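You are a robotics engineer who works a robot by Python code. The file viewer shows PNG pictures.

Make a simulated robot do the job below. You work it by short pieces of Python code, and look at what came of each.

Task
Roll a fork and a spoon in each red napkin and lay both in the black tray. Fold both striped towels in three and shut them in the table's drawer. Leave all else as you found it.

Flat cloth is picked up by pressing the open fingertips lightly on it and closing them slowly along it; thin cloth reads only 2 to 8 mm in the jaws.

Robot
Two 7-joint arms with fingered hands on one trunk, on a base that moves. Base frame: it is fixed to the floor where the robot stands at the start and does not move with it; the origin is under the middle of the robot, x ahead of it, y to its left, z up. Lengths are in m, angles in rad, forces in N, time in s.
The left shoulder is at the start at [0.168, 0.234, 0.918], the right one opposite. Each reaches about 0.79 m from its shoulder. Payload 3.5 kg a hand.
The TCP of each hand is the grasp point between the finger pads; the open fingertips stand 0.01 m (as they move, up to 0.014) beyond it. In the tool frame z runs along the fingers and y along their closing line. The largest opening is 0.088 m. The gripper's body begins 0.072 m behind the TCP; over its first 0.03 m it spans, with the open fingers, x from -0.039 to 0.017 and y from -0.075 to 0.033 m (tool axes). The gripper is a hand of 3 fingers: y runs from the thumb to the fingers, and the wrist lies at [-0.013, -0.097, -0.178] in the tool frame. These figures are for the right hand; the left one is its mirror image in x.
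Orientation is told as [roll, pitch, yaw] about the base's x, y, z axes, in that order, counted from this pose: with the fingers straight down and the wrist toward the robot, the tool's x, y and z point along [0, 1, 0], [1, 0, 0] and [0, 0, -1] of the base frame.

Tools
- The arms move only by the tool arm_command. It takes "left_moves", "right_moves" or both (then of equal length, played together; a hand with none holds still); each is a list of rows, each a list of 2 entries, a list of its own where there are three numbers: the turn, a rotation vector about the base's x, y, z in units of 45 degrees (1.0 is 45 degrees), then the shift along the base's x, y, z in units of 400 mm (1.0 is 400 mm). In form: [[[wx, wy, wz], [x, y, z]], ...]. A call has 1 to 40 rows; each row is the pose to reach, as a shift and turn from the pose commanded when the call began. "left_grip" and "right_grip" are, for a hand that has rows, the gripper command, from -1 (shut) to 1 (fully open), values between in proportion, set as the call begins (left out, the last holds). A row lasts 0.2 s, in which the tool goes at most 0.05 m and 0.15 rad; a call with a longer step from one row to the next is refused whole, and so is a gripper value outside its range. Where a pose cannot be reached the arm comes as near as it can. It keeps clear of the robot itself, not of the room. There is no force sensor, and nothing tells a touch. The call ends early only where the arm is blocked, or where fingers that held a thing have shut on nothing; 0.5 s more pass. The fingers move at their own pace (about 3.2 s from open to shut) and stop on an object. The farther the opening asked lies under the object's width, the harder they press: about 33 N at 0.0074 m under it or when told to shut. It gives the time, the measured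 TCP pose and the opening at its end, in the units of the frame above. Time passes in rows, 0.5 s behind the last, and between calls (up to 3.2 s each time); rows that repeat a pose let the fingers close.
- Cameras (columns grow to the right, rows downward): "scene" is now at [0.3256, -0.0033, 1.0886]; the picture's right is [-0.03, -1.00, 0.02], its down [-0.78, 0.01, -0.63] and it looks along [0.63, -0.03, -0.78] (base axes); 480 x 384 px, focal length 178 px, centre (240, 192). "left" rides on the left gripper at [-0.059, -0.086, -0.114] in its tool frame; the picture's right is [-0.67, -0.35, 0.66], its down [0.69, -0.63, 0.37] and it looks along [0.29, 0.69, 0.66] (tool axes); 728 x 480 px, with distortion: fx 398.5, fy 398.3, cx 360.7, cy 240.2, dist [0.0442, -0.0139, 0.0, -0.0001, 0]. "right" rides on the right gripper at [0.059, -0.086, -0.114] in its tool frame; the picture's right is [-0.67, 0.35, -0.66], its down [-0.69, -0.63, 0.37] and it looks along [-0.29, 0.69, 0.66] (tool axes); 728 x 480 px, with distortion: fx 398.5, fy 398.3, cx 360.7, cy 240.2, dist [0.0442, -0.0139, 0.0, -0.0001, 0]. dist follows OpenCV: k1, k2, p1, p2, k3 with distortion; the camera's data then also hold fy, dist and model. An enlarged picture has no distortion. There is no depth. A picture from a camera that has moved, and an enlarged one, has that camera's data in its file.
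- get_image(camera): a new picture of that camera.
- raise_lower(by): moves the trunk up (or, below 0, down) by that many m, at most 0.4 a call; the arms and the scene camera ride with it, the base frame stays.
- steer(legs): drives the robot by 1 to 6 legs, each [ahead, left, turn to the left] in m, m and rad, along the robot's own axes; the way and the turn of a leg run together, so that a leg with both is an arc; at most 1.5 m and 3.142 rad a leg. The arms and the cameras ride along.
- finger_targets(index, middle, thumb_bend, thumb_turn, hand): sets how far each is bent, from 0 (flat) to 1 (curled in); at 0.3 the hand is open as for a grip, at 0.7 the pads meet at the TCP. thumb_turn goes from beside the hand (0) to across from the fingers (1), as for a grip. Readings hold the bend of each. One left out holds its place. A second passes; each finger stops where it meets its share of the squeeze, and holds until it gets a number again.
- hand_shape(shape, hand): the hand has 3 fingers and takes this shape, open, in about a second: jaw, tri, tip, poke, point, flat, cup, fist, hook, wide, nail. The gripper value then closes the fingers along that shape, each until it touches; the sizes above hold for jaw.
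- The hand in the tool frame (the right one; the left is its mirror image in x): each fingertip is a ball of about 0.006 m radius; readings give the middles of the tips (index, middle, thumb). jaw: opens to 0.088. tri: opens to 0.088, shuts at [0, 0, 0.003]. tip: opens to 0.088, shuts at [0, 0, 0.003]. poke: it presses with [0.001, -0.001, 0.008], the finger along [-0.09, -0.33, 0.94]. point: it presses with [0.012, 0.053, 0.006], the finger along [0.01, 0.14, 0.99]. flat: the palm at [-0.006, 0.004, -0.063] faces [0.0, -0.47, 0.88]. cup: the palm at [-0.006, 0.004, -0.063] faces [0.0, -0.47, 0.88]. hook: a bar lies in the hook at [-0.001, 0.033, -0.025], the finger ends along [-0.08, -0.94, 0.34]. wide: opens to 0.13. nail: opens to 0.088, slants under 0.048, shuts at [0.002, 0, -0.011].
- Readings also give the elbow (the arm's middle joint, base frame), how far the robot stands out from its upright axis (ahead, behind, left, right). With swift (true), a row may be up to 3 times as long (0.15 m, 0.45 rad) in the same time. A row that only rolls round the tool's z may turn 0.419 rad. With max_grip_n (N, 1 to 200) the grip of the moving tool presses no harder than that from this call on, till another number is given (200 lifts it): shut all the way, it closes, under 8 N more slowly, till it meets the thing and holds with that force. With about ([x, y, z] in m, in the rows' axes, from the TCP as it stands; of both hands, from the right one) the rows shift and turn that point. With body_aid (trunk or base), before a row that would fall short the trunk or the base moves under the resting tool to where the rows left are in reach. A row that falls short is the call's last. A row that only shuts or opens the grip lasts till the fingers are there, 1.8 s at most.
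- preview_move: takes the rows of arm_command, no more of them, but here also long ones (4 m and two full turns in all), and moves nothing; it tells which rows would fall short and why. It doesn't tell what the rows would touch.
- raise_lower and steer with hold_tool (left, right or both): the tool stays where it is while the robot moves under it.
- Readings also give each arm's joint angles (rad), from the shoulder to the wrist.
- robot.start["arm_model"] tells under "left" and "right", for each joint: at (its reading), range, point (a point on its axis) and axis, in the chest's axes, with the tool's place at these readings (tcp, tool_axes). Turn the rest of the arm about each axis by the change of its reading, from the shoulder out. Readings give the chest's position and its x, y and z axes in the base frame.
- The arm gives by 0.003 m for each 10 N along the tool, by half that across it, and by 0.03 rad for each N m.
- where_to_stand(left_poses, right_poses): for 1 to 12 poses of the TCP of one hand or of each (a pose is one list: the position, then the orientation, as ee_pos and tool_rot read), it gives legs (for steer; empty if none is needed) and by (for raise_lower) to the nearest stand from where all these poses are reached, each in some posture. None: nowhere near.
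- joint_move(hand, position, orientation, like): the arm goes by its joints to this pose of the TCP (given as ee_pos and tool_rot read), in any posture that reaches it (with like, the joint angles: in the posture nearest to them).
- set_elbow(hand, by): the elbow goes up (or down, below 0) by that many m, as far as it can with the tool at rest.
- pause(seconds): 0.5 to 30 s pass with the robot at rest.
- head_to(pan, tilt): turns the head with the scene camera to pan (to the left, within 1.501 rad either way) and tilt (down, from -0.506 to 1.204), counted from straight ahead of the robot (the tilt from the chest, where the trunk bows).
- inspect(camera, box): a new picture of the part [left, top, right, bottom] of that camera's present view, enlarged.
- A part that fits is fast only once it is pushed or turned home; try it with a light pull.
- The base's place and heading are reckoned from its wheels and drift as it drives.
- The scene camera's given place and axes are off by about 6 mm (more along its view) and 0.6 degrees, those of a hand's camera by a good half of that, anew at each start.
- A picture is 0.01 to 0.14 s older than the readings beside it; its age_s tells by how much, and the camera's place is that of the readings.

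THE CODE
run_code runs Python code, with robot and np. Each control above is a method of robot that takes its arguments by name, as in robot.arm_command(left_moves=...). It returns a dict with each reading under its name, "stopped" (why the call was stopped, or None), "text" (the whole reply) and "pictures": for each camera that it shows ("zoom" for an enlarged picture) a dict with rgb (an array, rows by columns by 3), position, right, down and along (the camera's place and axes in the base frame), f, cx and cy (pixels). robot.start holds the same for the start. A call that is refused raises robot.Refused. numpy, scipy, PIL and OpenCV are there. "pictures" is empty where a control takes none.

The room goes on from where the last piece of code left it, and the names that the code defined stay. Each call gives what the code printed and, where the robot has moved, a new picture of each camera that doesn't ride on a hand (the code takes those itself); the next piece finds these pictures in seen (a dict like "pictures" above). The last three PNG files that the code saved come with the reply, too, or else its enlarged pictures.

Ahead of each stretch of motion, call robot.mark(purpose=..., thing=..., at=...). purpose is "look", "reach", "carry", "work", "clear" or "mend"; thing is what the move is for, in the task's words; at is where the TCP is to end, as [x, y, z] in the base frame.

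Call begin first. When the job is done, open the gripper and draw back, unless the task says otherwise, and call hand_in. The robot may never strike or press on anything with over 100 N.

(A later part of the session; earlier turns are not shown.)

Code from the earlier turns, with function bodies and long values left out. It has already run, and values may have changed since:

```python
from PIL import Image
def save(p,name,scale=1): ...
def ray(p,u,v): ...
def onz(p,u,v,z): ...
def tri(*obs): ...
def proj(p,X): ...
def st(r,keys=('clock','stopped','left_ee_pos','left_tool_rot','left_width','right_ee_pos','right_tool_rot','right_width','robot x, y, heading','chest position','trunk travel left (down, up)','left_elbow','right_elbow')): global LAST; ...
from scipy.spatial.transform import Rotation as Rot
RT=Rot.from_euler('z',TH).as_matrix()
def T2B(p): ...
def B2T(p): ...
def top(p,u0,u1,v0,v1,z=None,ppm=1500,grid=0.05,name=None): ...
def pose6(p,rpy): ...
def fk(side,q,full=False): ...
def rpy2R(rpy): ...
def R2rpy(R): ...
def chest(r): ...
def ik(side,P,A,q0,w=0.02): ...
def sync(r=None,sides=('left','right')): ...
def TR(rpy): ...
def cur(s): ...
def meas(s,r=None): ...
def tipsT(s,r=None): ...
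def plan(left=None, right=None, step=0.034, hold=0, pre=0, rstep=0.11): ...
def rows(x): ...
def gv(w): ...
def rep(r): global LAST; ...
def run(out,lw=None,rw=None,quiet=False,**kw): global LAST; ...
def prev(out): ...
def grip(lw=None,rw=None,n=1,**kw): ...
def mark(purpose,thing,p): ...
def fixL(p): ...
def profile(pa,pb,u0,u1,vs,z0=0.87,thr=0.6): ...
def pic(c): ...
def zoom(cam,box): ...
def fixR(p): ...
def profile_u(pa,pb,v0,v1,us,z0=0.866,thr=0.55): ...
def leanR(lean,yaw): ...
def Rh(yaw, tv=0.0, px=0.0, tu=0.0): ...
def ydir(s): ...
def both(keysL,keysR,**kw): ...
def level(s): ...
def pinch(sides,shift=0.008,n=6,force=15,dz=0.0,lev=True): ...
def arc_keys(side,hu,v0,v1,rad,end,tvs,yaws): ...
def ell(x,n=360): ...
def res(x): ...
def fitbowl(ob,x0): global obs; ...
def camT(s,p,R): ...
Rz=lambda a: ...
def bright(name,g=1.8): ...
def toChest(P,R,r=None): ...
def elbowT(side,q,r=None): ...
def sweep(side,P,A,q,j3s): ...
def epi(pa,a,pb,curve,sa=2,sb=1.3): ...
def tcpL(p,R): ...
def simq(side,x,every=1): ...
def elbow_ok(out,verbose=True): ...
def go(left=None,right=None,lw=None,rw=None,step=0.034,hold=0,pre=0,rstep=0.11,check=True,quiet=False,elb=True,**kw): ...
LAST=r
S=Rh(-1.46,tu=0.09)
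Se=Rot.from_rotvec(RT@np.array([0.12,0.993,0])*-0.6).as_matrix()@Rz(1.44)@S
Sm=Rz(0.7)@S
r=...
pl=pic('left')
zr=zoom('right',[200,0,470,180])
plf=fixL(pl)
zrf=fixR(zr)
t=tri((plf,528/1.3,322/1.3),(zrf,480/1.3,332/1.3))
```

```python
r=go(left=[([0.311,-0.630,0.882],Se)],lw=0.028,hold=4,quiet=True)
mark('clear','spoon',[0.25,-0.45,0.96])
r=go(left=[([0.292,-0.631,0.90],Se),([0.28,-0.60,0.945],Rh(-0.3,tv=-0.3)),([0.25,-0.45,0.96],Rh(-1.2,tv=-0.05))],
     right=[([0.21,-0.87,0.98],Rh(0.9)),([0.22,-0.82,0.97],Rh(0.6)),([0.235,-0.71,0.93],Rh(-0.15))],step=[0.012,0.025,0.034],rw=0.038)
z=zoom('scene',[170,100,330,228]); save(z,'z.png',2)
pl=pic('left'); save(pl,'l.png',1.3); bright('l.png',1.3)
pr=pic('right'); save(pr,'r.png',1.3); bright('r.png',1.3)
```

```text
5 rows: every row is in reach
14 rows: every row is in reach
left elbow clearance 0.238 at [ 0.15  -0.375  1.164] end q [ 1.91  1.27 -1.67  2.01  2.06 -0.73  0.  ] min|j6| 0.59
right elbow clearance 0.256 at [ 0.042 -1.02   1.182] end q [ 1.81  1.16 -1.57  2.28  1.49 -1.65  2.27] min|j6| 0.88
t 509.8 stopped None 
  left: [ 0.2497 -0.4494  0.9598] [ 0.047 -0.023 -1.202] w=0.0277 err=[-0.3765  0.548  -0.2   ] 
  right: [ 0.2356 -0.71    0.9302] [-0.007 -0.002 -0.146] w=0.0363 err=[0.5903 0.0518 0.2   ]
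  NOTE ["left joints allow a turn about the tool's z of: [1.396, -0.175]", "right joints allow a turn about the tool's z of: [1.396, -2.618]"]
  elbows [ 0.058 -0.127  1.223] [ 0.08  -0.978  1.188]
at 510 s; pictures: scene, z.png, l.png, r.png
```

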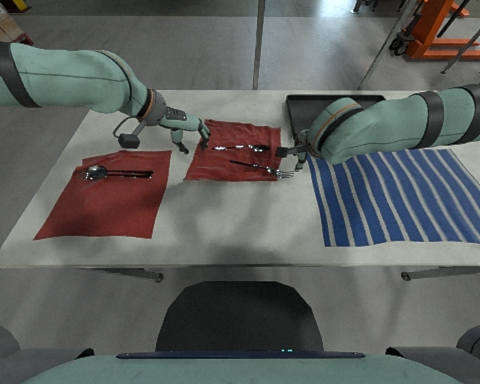

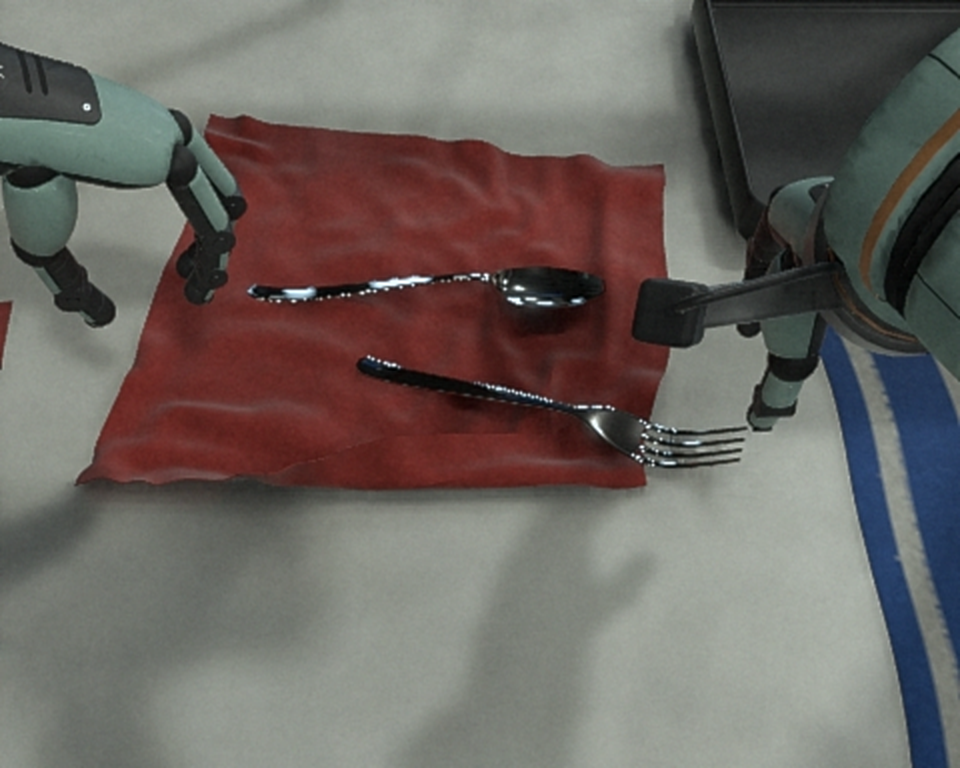

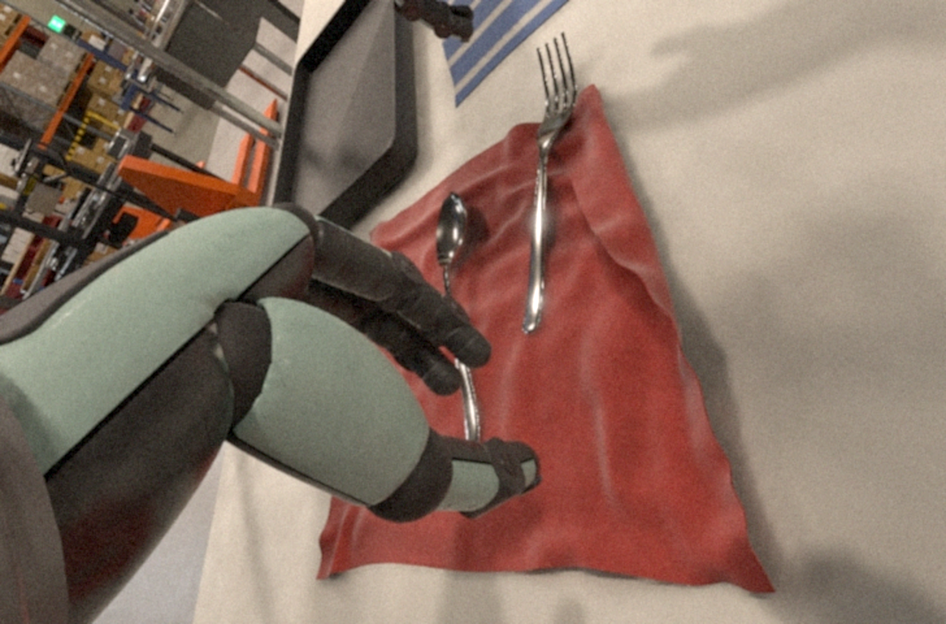

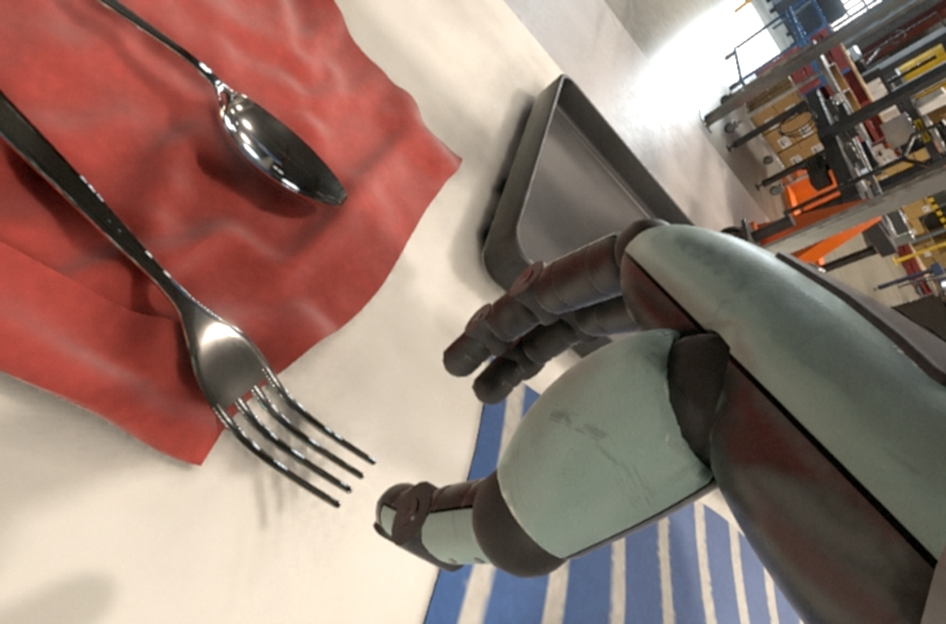

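```python
plf=fixL(pl);prf=fixR(pr)
for n,a,b in [('tipnear',(563,35),(338,504)),('tipfar',(538,49),(374,462)),('rootnear',(572,110),(215,408)),('rootfar',(545,118),(265,368)),('neck',(545,152),(183,300)),('corner',(594,85),(202,464)),('sp tip',(452,193),(346,200)),('sp neck',(446,268),(218,84))]:
    t=tri((plf,a[0]/1.3,a[1]/1.3),(prf,b[0]/1.3,b[1]/1.3)); print(n,B2T(t[0]),t[1])
for b in [(240,438),(270,462),(300,482)]:
    print(epi(prf,b,plf,[(572,110),(576,95),(573,75),(568,55),(563,35)],1.3,1.3))
print('fork end',B2T(onz(plf,530/1.3,332/1.3,0.868)),'spoon end',B2T(onz(z,250/2,291/2,0.868)))
```

```text
tipnear [ 0.2187 -0.7109  0.8784] [0.0002, 0.0002]
tipfar [ 0.2366 -0.7168  0.8796] [0.0004, 0.0004]
rootnear [ 0.2317 -0.6628  0.8644] [0.0002, 0.0002]
rootfar [ 0.2495 -0.6684  0.8688] [0.0011, 0.0011]
neck [ 0.252  -0.6344  0.8742] [0.0007, 0.0007]
corner [ 0.2147 -0.6691  0.8642] [0.0001, 0.0001]
sp tip [ 0.3276 -0.657   0.8786] [0.0032, 0.0032]
sp neck [ 0.3345 -0.5946  0.8791] [0.0004, 0.0004]
(array([ 0.2279, -0.6753,  0.862 ]), [0.0, 0.0])
(array([ 0.2244, -0.6873,  0.8659]), [0.0, 0.0])
(array([ 0.2204, -0.6968,  0.8749]), [0.0, 0.0])
fork end [ 0.2873 -0.5283  0.868 ] spoon end [ 0.3353 -0.4729  0.868 ]
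at 510 s; pictures: none, as the robot has not moved
```

```python
F=Rh(-0.28,tv=-0.02)
mark('reach','fork',[0.233,-0.693,0.87])
r=go(right=[([0.2325,-0.6935,0.895],F),([0.2325,-0.693,0.8697],F)],rw=0.036,step=[0.018,0.01],quiet=True)
print(tipsT('right'))
r=run({'right':np.zeros((7,6))},rw=0,max_grip_n=14,quiet=True)
print(r['right_fingertips'],r['right_bend'],r['right_width'])
zr=zoom('right',[130,150,480,460]); save(zr,'r.png',1.3); bright('r.png',1.3)
zl=zoom('left',[370,0,490,110]); save(zl,'l.png',1.2); bright('l.png',1.3)
```

```text
5 rows: every row is in reach
[[ 0.2569 -0.695   0.8685]
 [ 0.2526 -0.7073  0.868 ]
 [ 0.2082 -0.6857  0.8682]]
[[0.0046, 0.0109, 0.0025], [-0.0102, 0.0142, 0.0045], [-0.0003, -0.0154, 0.0025]] [0.66, 0.62, 0.61, 1.0] 0.0152
at 514 s; pictures: scene, r.png, l.png
```

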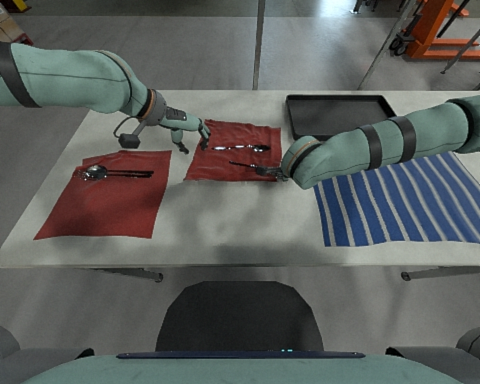

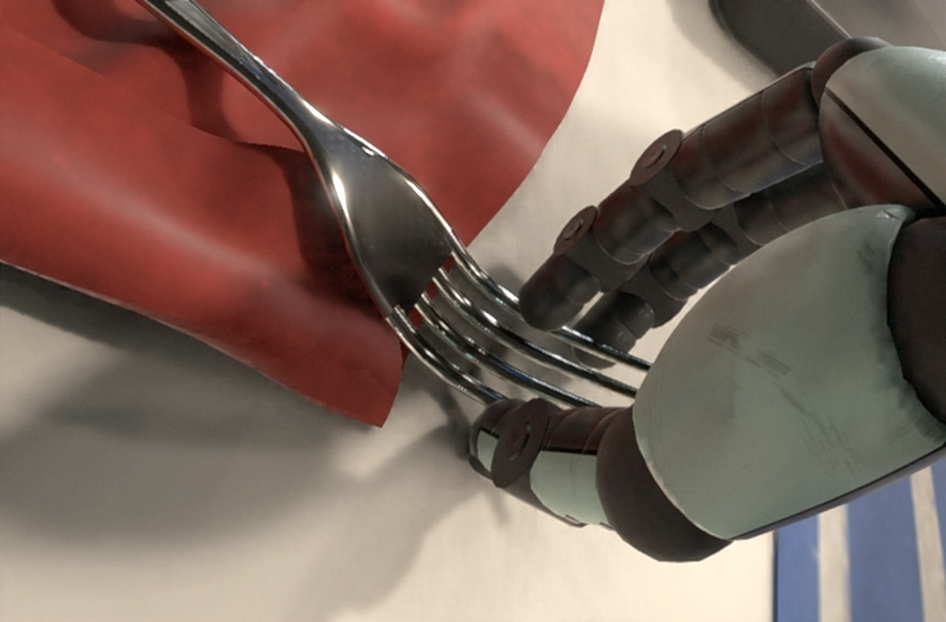

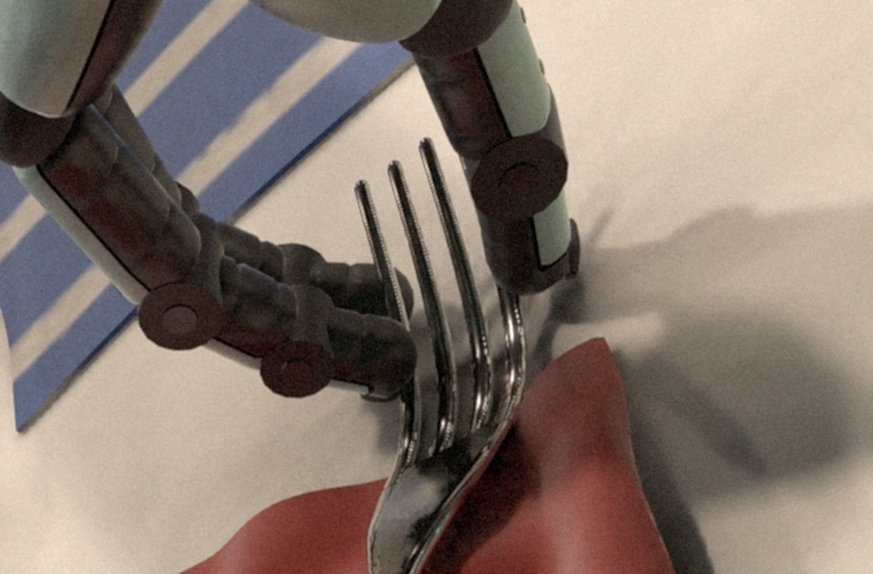

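```python
mark('carry','fork',[0.33,-0.642,0.897])
r=go(right=[([0.2325,-0.693,0.89],F)],step=0.006,quiet=True)
print(r['right_fingertips'],r['right_bend'],r['right_width'])
pr=pic('right'); save(pr,'r.png',1.3); bright('r.png',1.3)
zl=zoom('left',[340,0,520,270]); save(zl,'l.png',1.4); bright('l.png',1.3)
```

```text
4 rows: every row is in reach
[[0.0054, 0.012, 0.0033], [-0.011, 0.0138, 0.0043], [-0.0003, -0.0154, 0.0025]] [0.65, 0.63, 0.62, 1.0] 0.0152
at 515 s; pictures: scene, r.png, l.png
```

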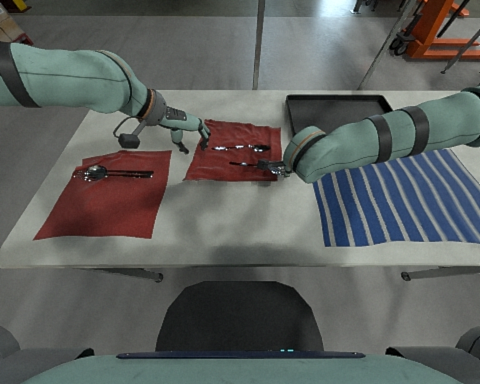

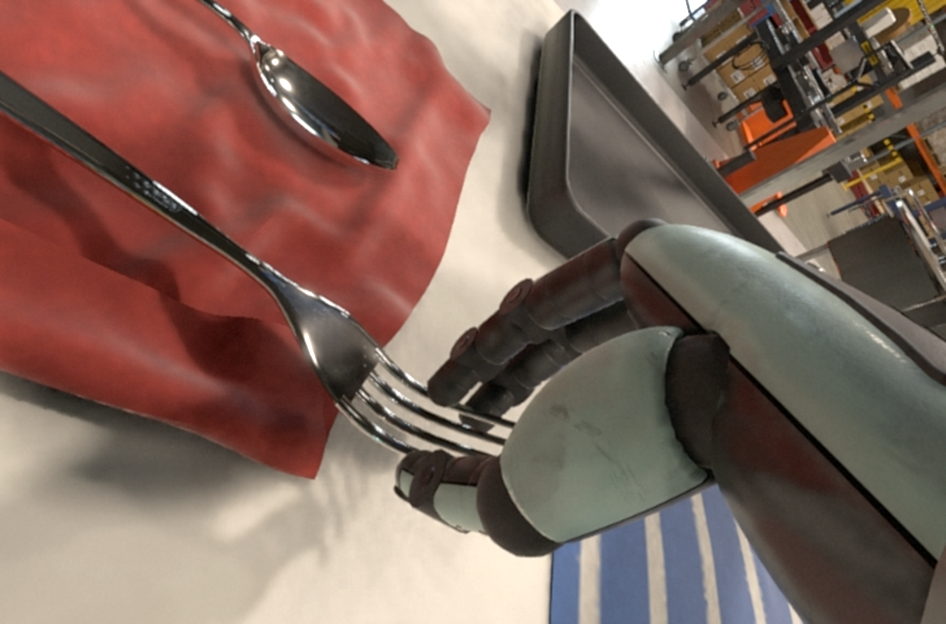

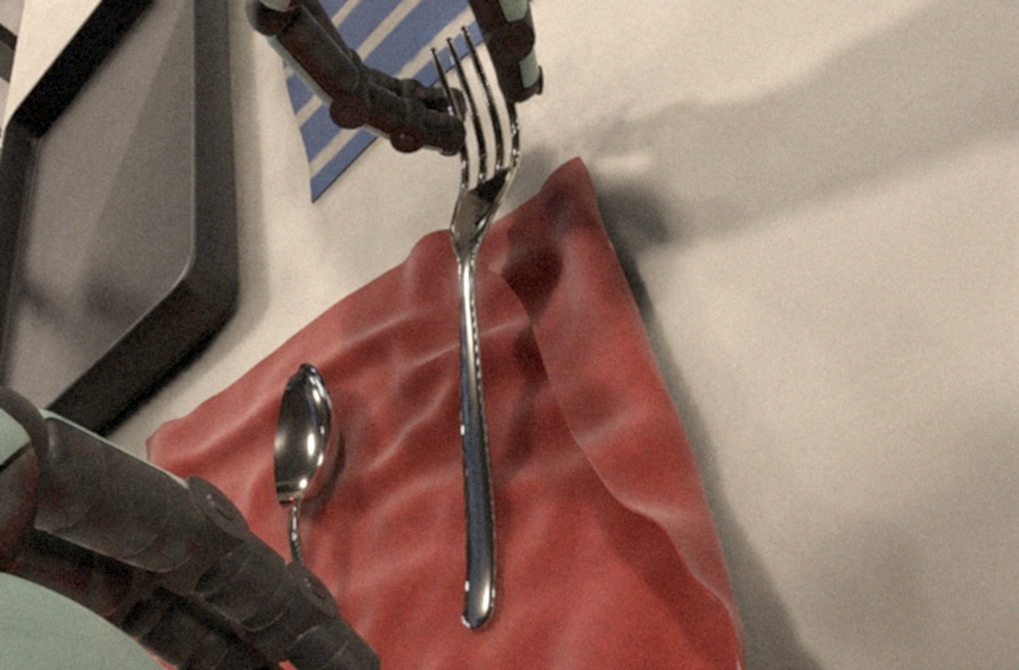

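```python
F2=Rot.from_rotvec(RT@np.array([0.96,-0.28,0])*0.25).as_matrix()@F
r=go(right=[([0.236,-0.692,0.905],F2)],step=0.006,rstep=0.06,quiet=True)
print(r['right_fingertips'],r['right_bend'],r['right_width'])
pr=pic('right'); save(pr,'r.png',1.3); bright('r.png',1.3)
zl=zoom('left',[340,0,520,270]); save(zl,'l.png',1.4); bright('l.png',1.3)
z=zoom('scene',[200,120,320,216]); save(z,'z.png',2)
```

```text
5 rows: every row is in reach
[[0.0058, 0.0135, 0.0033], [-0.009, 0.0098, 0.0016], [0.0004, -0.0143, 0.0022]] [0.64, 0.68, 0.62, 1.0] 0.0148
at 516 s; pictures: scene, r.png, l.png, z.png
```

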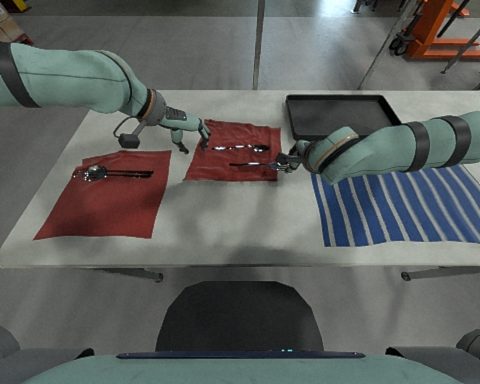

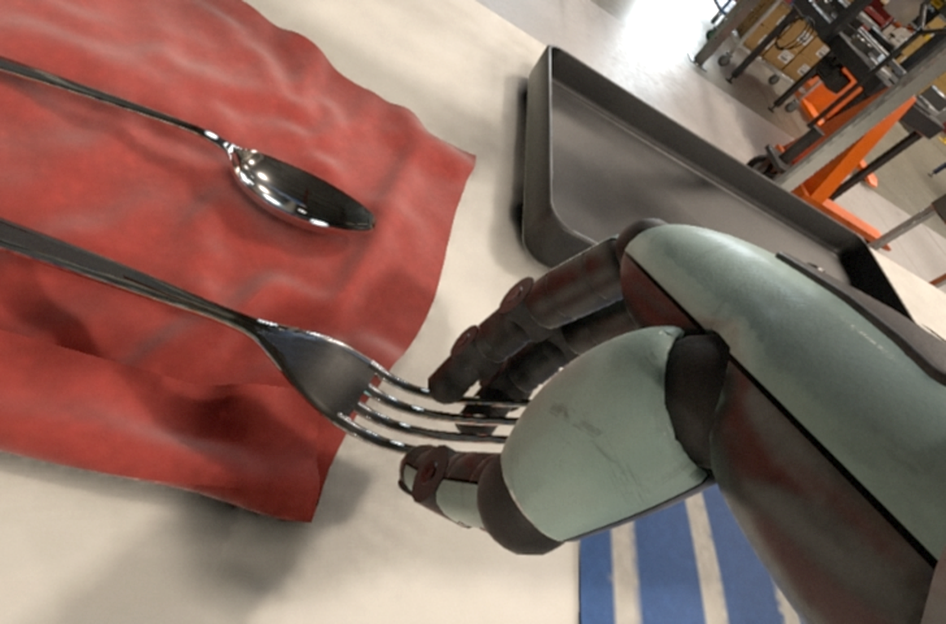

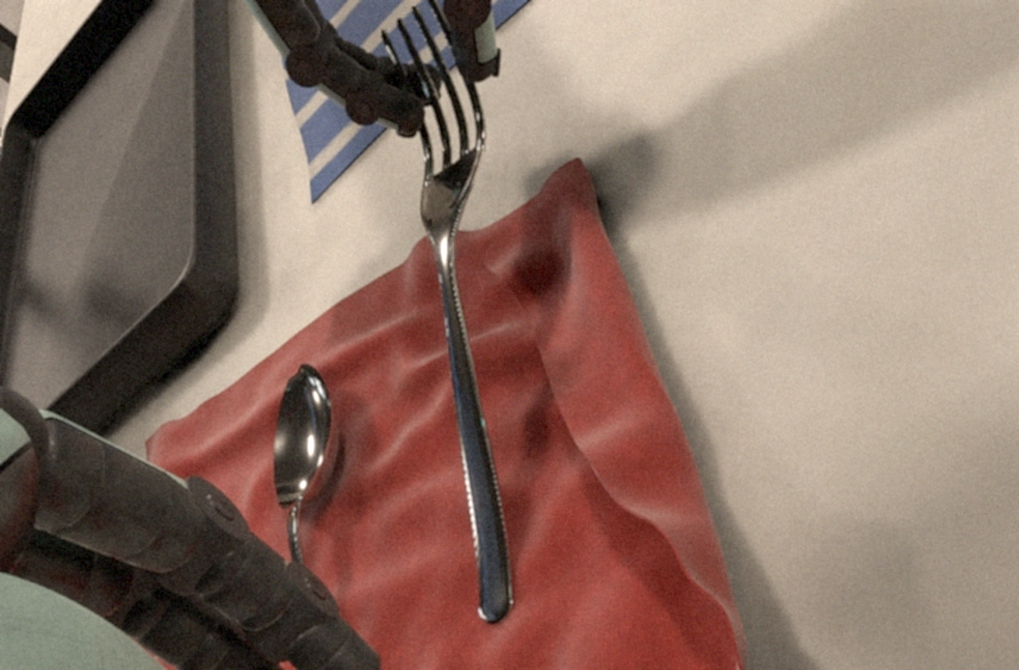

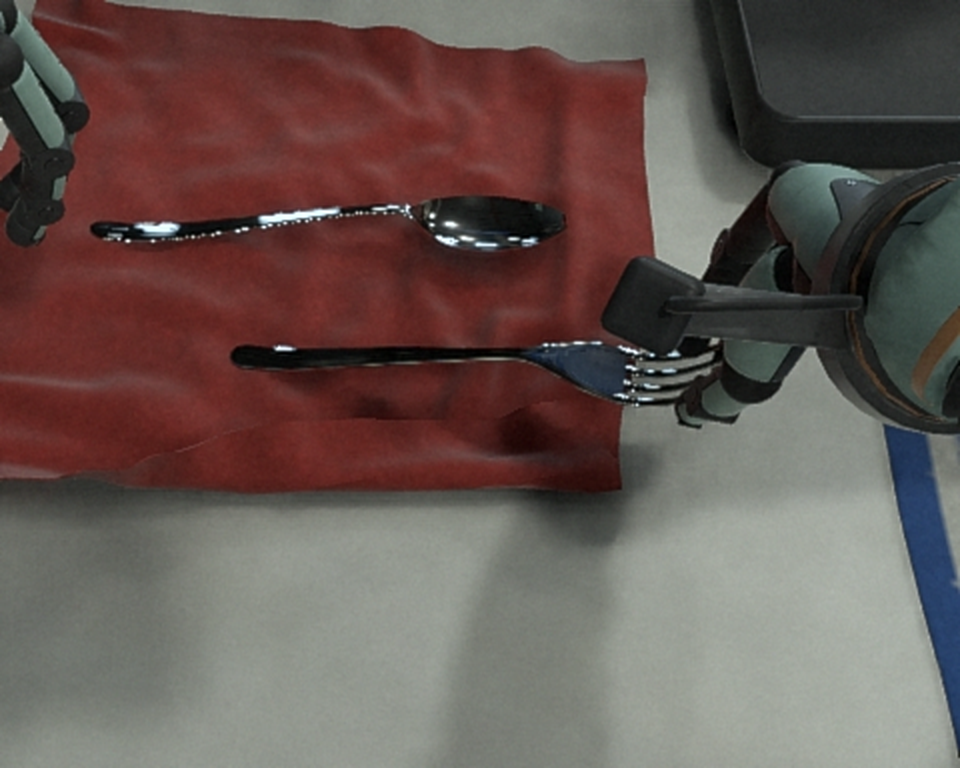

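```python
F3=Rz(0.28)@Rot.from_rotvec(RT@np.array([0.96,-0.28,0])*0.15).as_matrix()@F
r=go(right=[([0.28,-0.672,0.905],Rz(0.13)@F2),([0.329,-0.641,0.903],F3)],step=0.012,rstep=0.06,quiet=True)
print(r['right_fingertips'],r['right_bend'],r['right_width'])
pr=pic('right'); save(pr,'r.png',1.3); bright('r.png',1.3)
pl=pic('left'); save(pl,'l.png',1.3); bright('l.png',1.3)
z=zoom('scene',[180,110,300,206]); save(z,'z.png',2)
```

```text
9 rows: every row is in reach
[[0.0048, 0.0119, 0.0034], [-0.0086, 0.0098, 0.0028], [0.0004, -0.0143, 0.0022]] [0.64, 0.67, 0.62, 1.0] 0.014
at 518 s; pictures: scene, r.png, l.png, z.png
```

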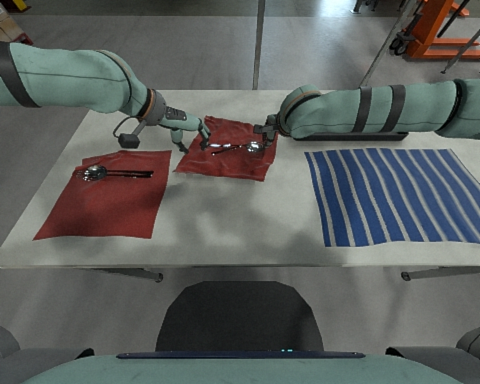

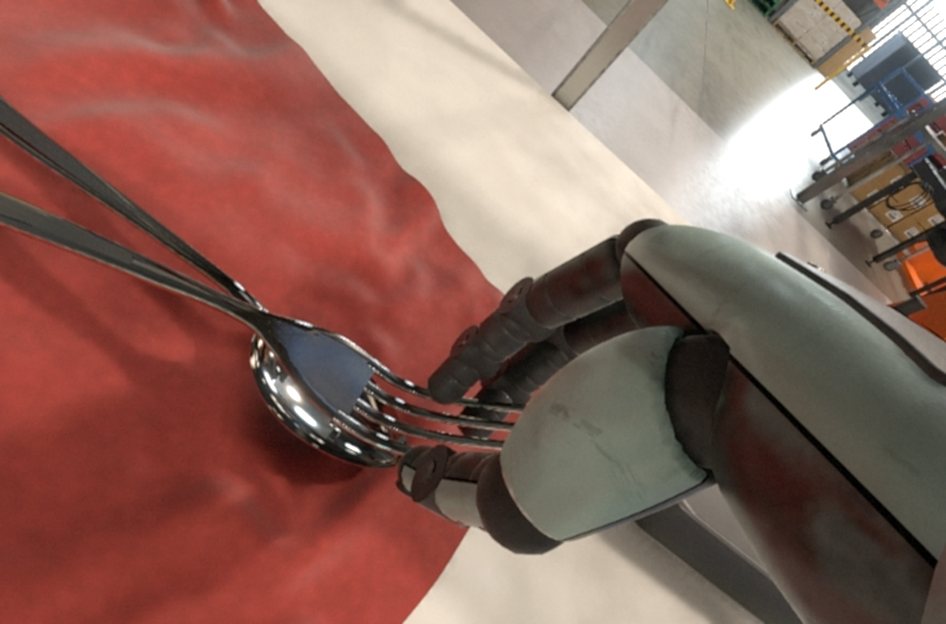

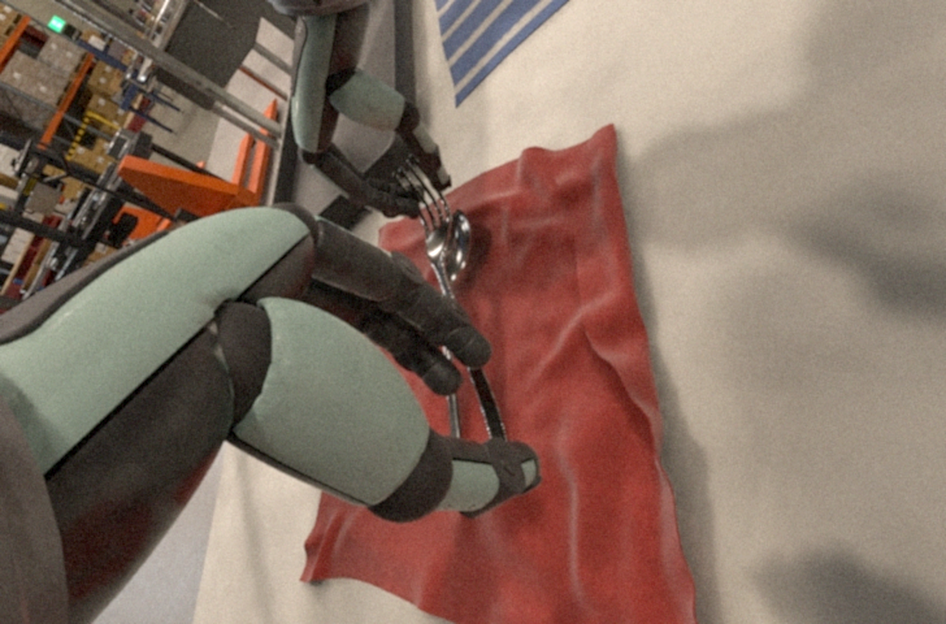

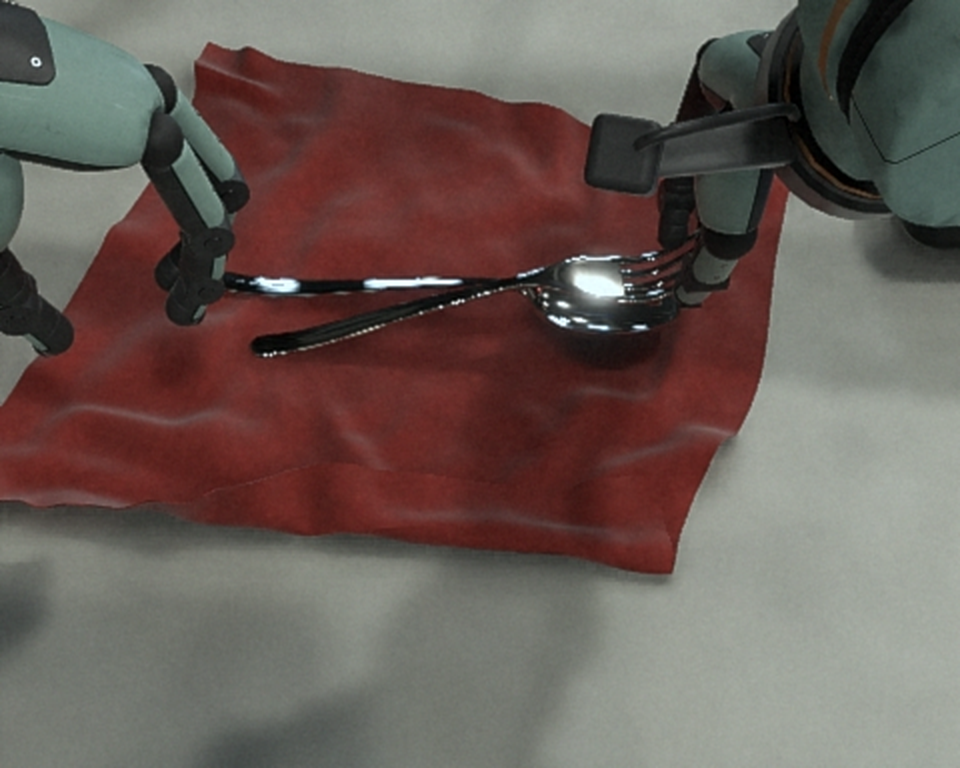

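```python
r=go(right=[([0.323,-0.636,0.894],F3)],step=0.006,quiet=True)
r=grip(rw=0.036,quiet=True)
mark('clear','fork',[0.33,-0.70,0.97])
r=go(right=[([0.323,-0.64,0.925],F3),([0.33,-0.70,0.97],Rh(1.3,tv=-0.05))],left=[([0.26,-0.44,0.965],Rh(-1.3,tv=-0.05)),([0.33,-0.40,0.97],Rh(-1.5,tv=-0.05))],step=[0.015,0.03],quiet=True)
z=zoom('scene',[160,95,310,215]); save(z,'z.png',2)
pr=pic('right'); save(pr,'r.png',1.3); bright('r.png',1.3)
top(z,0.18,0.54,-0.74,-0.34,z=0.862,ppm=2000,name='t.png')
```

```text
2 rows: every row is in reach
15 rows: every row is in reach
at 525 s; pictures: scene, z.png, r.png, t.png
```

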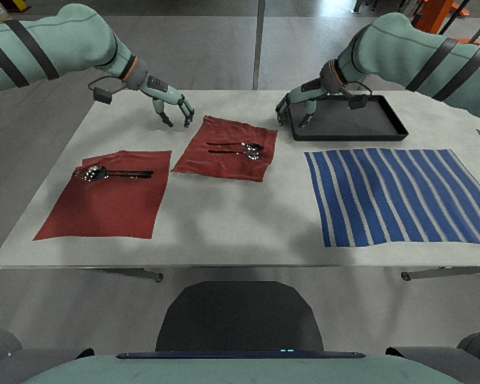

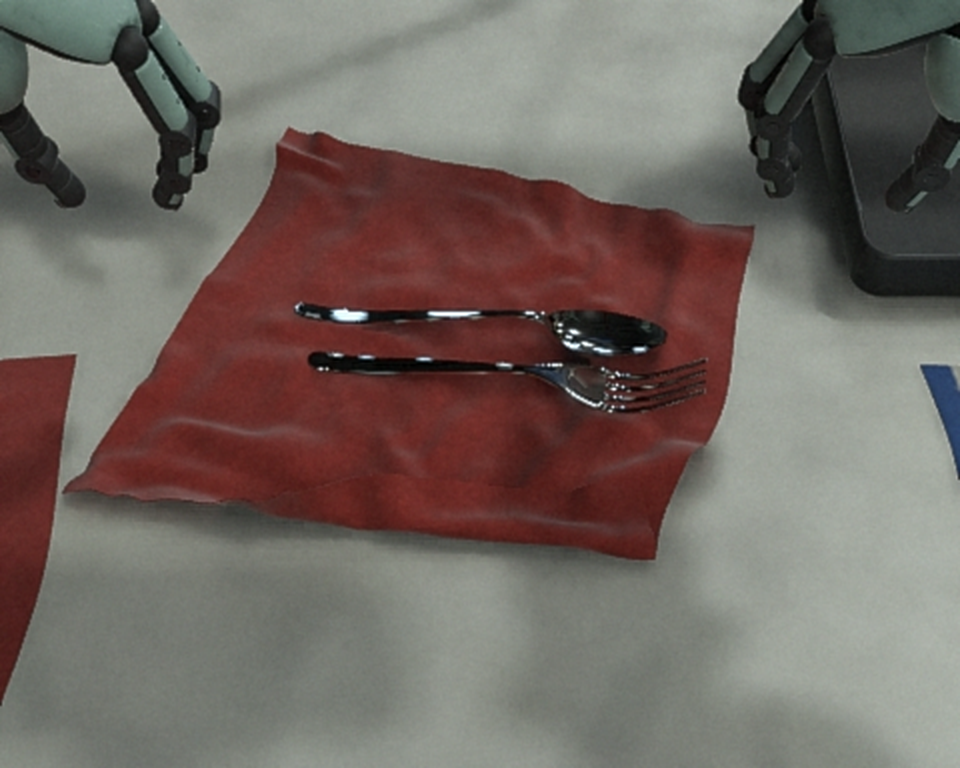

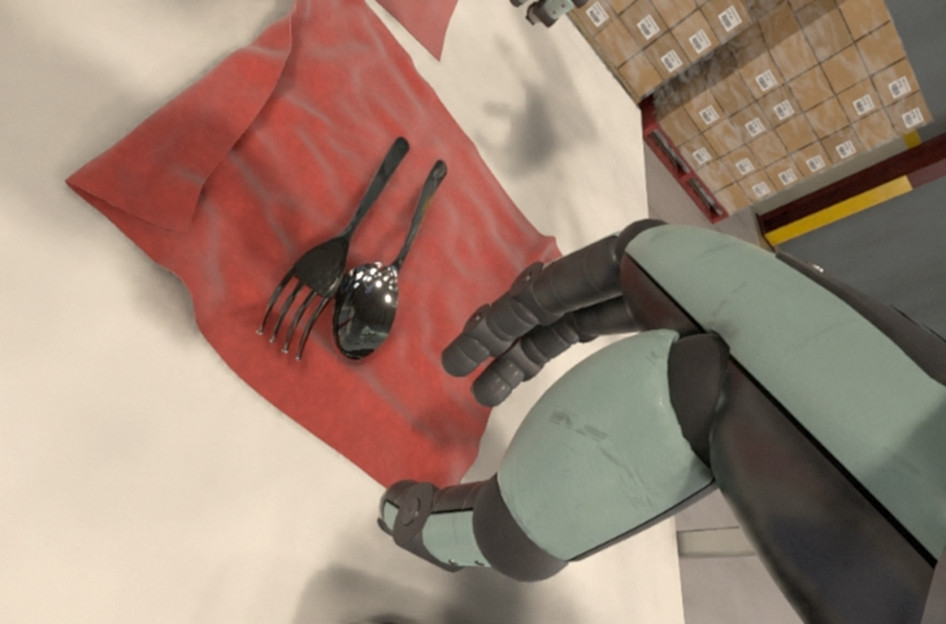

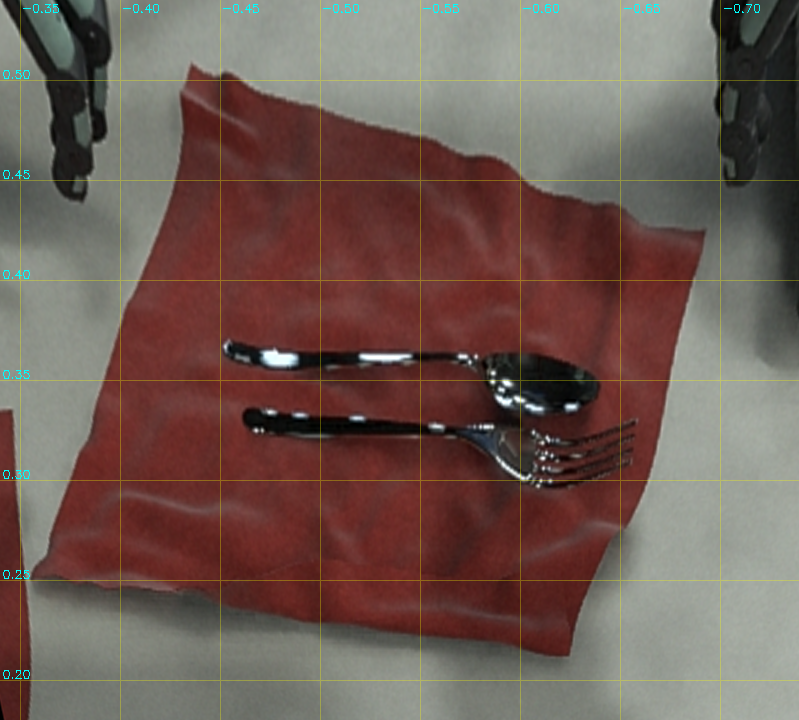

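```python
PL=[0.483,-0.475];PR=[0.419,-0.652]
OL=Rh(-1.45,tv=-0.06);OR=Rh(1.3,tv=-0.05)
out=plan(left=[(PL+[0.92],OL),(PL+[0.867],OL)],right=[(PR+[0.92],OR),(PR+[0.867],OR)]); prev(out); elbow_ok(out)
print(LAST['text'].split('robot x')[1][:60])
```

```text
7 rows: left hand would fall short: row 4, 5, 6, 7 (row 4: the arm is stretched; short by 0.007 m and 0.0 rad; the last pose is in reach with the trunk moved by -0.1 m; with body_aid the robot looks for a place from which the rows are in reach)
left elbow clearance 0.153 at [ 0.155 -0.351  1.079] end q [ 1.65  0.34 -1.42  0.2   2.72 -1.36 -1.06] min|j6| 1.21
right elbow clearance 0.148 at [ 0.141 -0.876  1.074] end q [ 1.52  0.67 -1.23  0.93  2.28 -1.16 -0.6 ] min|j6| 1.16
, y, heading: [0.2893, 0.7768, 0.103]
stands out: [0.62, 0.2
at 525 s; pictures: scene
```

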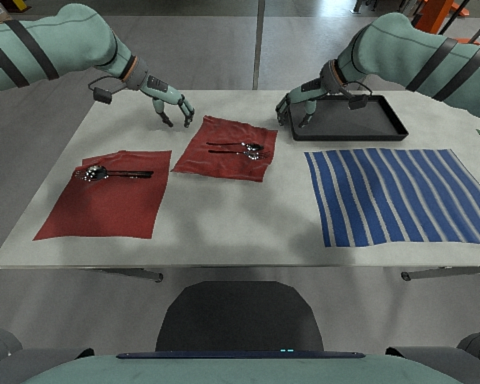

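```python
mark('reach','red napkin',PR+[0.867])
r=robot.steer(legs=[[0.055,0,0.008]]); LAST=r; sync(); print(r['stopped'],r['robot x, y, heading'])
OL=Rh(-1.6,tv=-0.05);OR=Rh(1.3,tv=-0.05)
r=go(left=[(PL+[0.905],OL)],right=[(PR+[0.905],OR)],lw=0.034,rw=0.034)
z=zoom('scene',[170,95,320,215]); save(z,'z.png',2)
pl=pic('left');pr=pic('right')
a=top(fixL(pl),0.40,0.54,-0.55,-0.40,z=0.863,ppm=3000,grid=0.02);b=top(fixR(pr),0.35,0.49,-0.72,-0.57,z=0.863,ppm=3000,grid=0.02)
h=min(a.shape[0],b.shape[0]);Image.fromarray(np.hstack([a[:h],b[:h]])).save('t.png'); bright('t.png',1.3)
```

```text
None [0.3428, 0.7817, 0.119]
5 rows: every row is in reach
left elbow clearance 0.178 at [ 0.211 -0.313  1.104] end q [ 1.7   0.47 -1.42  0.46  2.77 -1.53 -0.96] min|j6| 1.2
right elbow clearance 0.177 at [ 0.177 -0.933  1.103] end q [ 1.54  0.9  -1.27  1.38  2.19 -1.07 -0.36] min|j6| 1.07
t 528.0 stopped None 
  left: [ 0.4842 -0.4757  0.9043] [ 0.052  0.002 -1.6  ] w=0.0324 err=[ 1.2939 -0.5531 -0.7   ] 
  right: [ 0.4185 -0.6519  0.9046] [-0.047 -0.018  1.3  ] w=0.0347 err=[-0.539   0.0215 -0.4   ]
  NOTE ["left joints allow a turn about the tool's z of: [0.0, -2.967]", "right joints allow a turn about the tool's z of: [2.967, -1.047]"]
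  elbows [ 0.208 -0.303  1.092] [ 0.174 -0.937  1.105]
at 528 s; pictures: scene, z.png, t.png
```

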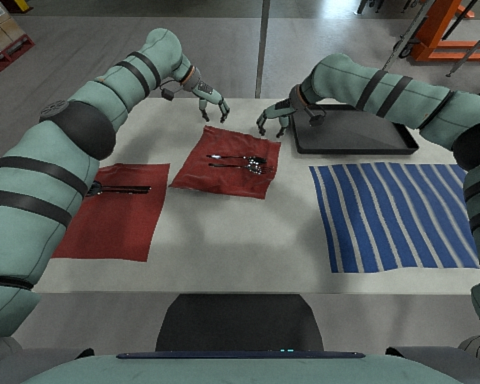

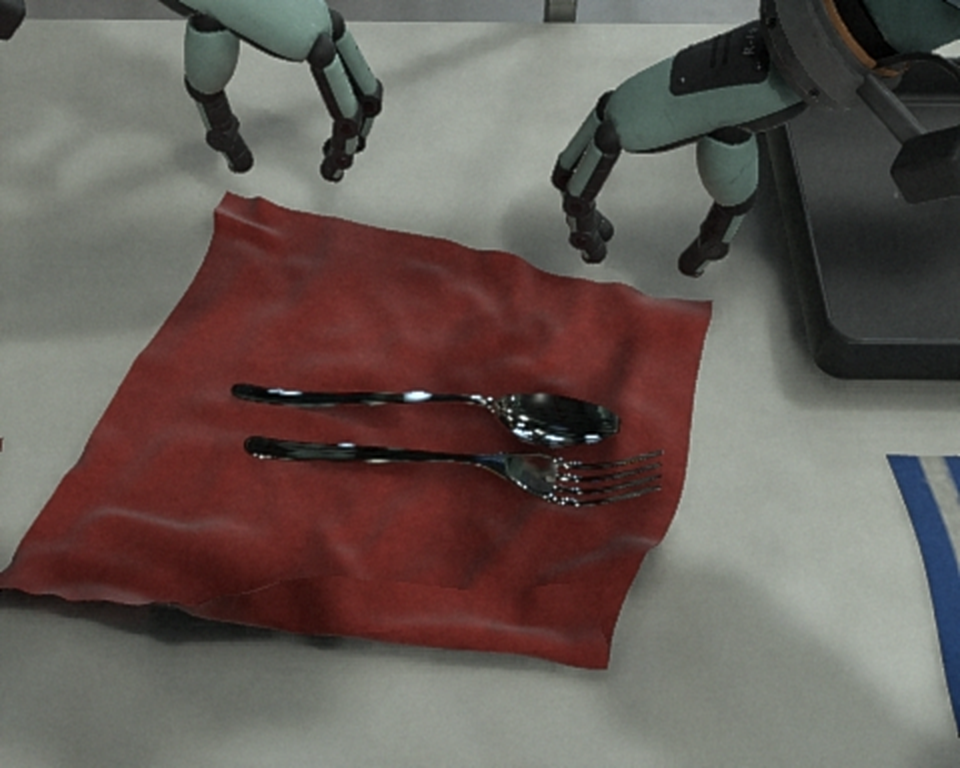

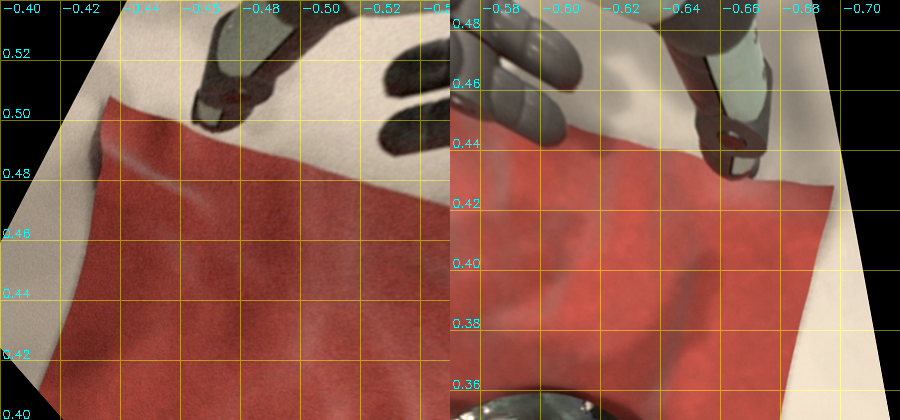

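```python
PL=[0.473,-0.468];PR=[0.420,-0.659]
r=go(left=[(PL+[0.88],OL),(PL+[0.867],OL)],right=[(PR+[0.88],OR),(PR+[0.867],OR)],step=[0.015,0.008],quiet=True)
print(tipsT('left'),tipsT('right'))
mark('work','red napkin',[0.30,-0.65,0.895])
r=pinch(['left','right'],shift=0.008,force=15)
r=go(left=[(cur('left')[0]+[-0.003,0,0.022],OL)],right=[(cur('right')[0]+[-0.003,0,0.022],OR)],step=0.01,quiet=True)
z=zoom('scene',[170,95,320,215]); save(z,'z.png',2)
```

```text
4 rows: every row is in reach
[[ 0.4671 -0.4911  0.8666]
 [ 0.4804 -0.4924  0.8675]
 [ 0.4738 -0.4453  0.8674]] [[ 0.42   -0.6355  0.8675]
 [ 0.4334 -0.6397  0.8673]
 [ 0.4139 -0.6807  0.868 ]]
t 531.2 stopped None 
  left: [ 0.4721 -0.4775  0.8705] [ 0.054 -0.012 -1.6  ] w=0.0 err=[-0.4548 -1.5889  3.5   ] 
  right: [ 0.4207 -0.652   0.8713] [-0.047 -0.026  1.299] w=0.0 err=[-1.3744 -0.843   4.3   ]
  NOTE ["left joints allow a turn about the tool's z of: [0.0, -2.967]", "right joints allow a turn about the tool's z of: [2.967, -1.047]"]
left [[-0.005, 0.0026, 0.003], [0.0097, -0.0005, 0.0043], [0.001, -0.0113, 0.0033]] [0.7, 0.71, 0.67, 1.0]
right [[0.0046, 0.0038, 0.0025], [-0.009, 0.0, 0.004], [-0.0006, -0.01, 0.0029]] [0.7, 0.71, 0.69, 1.0]
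3 rows: every row is in reach
at 533 s; pictures: scene, z.png
```

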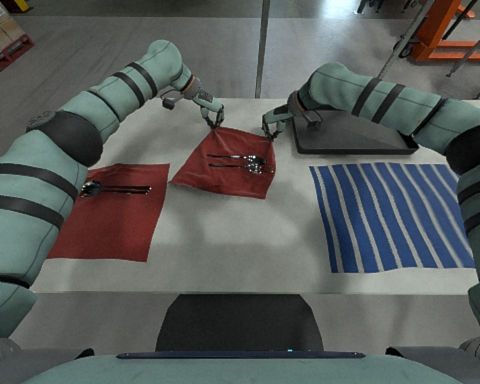

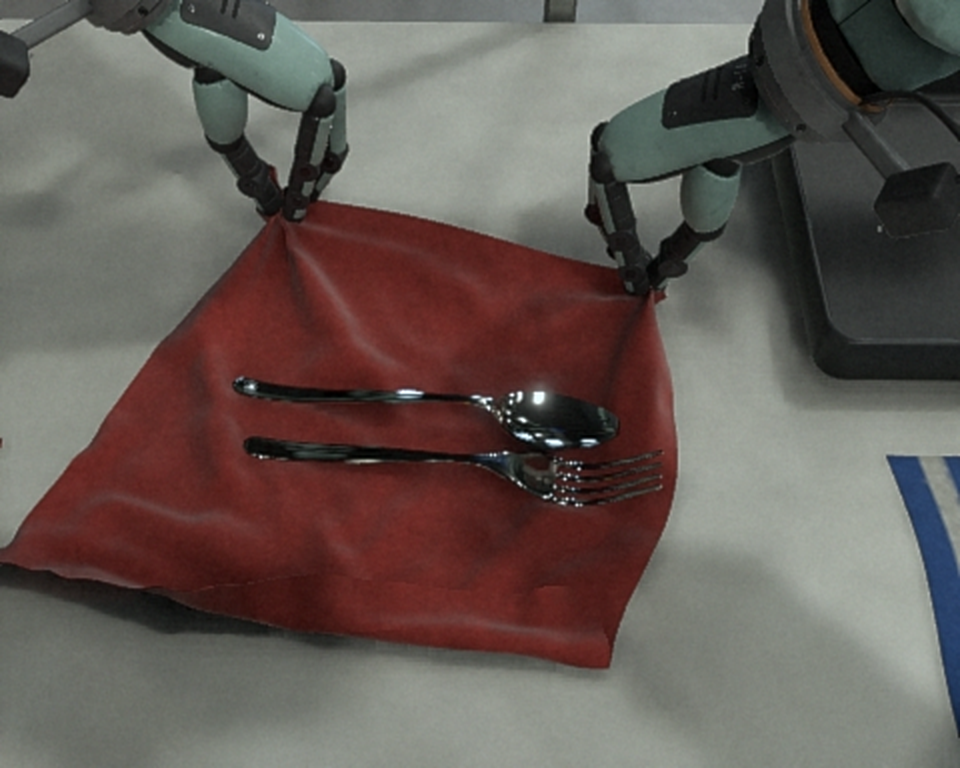

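```python
kl=[([0.435,-0.479,0.94],Rh(-1.55,tv=-0.1)),([0.36,-0.481,0.955],Rh(-1.55,tv=-0.25)),([0.305,-0.484,0.92],Rh(-1.55,tv=-0.4)),([0.293,-0.485,0.884],Rh(-1.55,tv=-0.45))]
kr=[([0.39,-0.656,0.918],Rh(1.4,tv=-0.1)),([0.345,-0.660,0.926],Rh(1.45,tv=-0.25)),([0.302,-0.663,0.908],Rh(1.45,tv=-0.4)),([0.281,-0.664,0.89],Rh(1.45,tv=-0.45))]
r=go(left=kl,right=kr,step=[0.025,0.025,0.022,0.015])
z=zoom('scene',[170,110,320,230]); save(z,'z.png',2)
pl=pic('left'); save(pl,'l.png',1.2); bright('l.png',1.3)
pr=pic('right'); save(pr,'r.png',1.2); bright('r.png',1.3)
```

```text
12 rows: every row is in reach
left elbow clearance 0.13 at [ 0.124 -0.119  1.056] end q [ 1.22  1.07 -1.08  2.14  1.37 -0.96 -0.04] min|j6| 0.96
right elbow clearance 0.16 at [ 0.1   -1.027  1.086] end q [ 1.25  1.24 -1.16  2.25  1.27 -0.83  0.09] min|j6| 0.83
t 538.9 stopped None 
  left: [ 0.2931 -0.4844  0.8841] [ 0.445 -0.007 -1.555] w=0.0 err=[-0.0086  0.5827  0.1   ] 
  right: [ 0.2803 -0.664   0.8904] [-0.448 -0.052  1.463] w=0.0 err=[-0.7275 -0.1227  0.4   ]
  NOTE ["left joints allow a turn about the tool's z of: [4.363, -2.618]", "right joints allow a turn about the tool's z of: [2.618, -4.538]"]
  elbows [ 0.127 -0.118  1.08 ] [ 0.099 -1.027  1.101]
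at 539 s; pictures: scene, z.png, l.png, r.png
```

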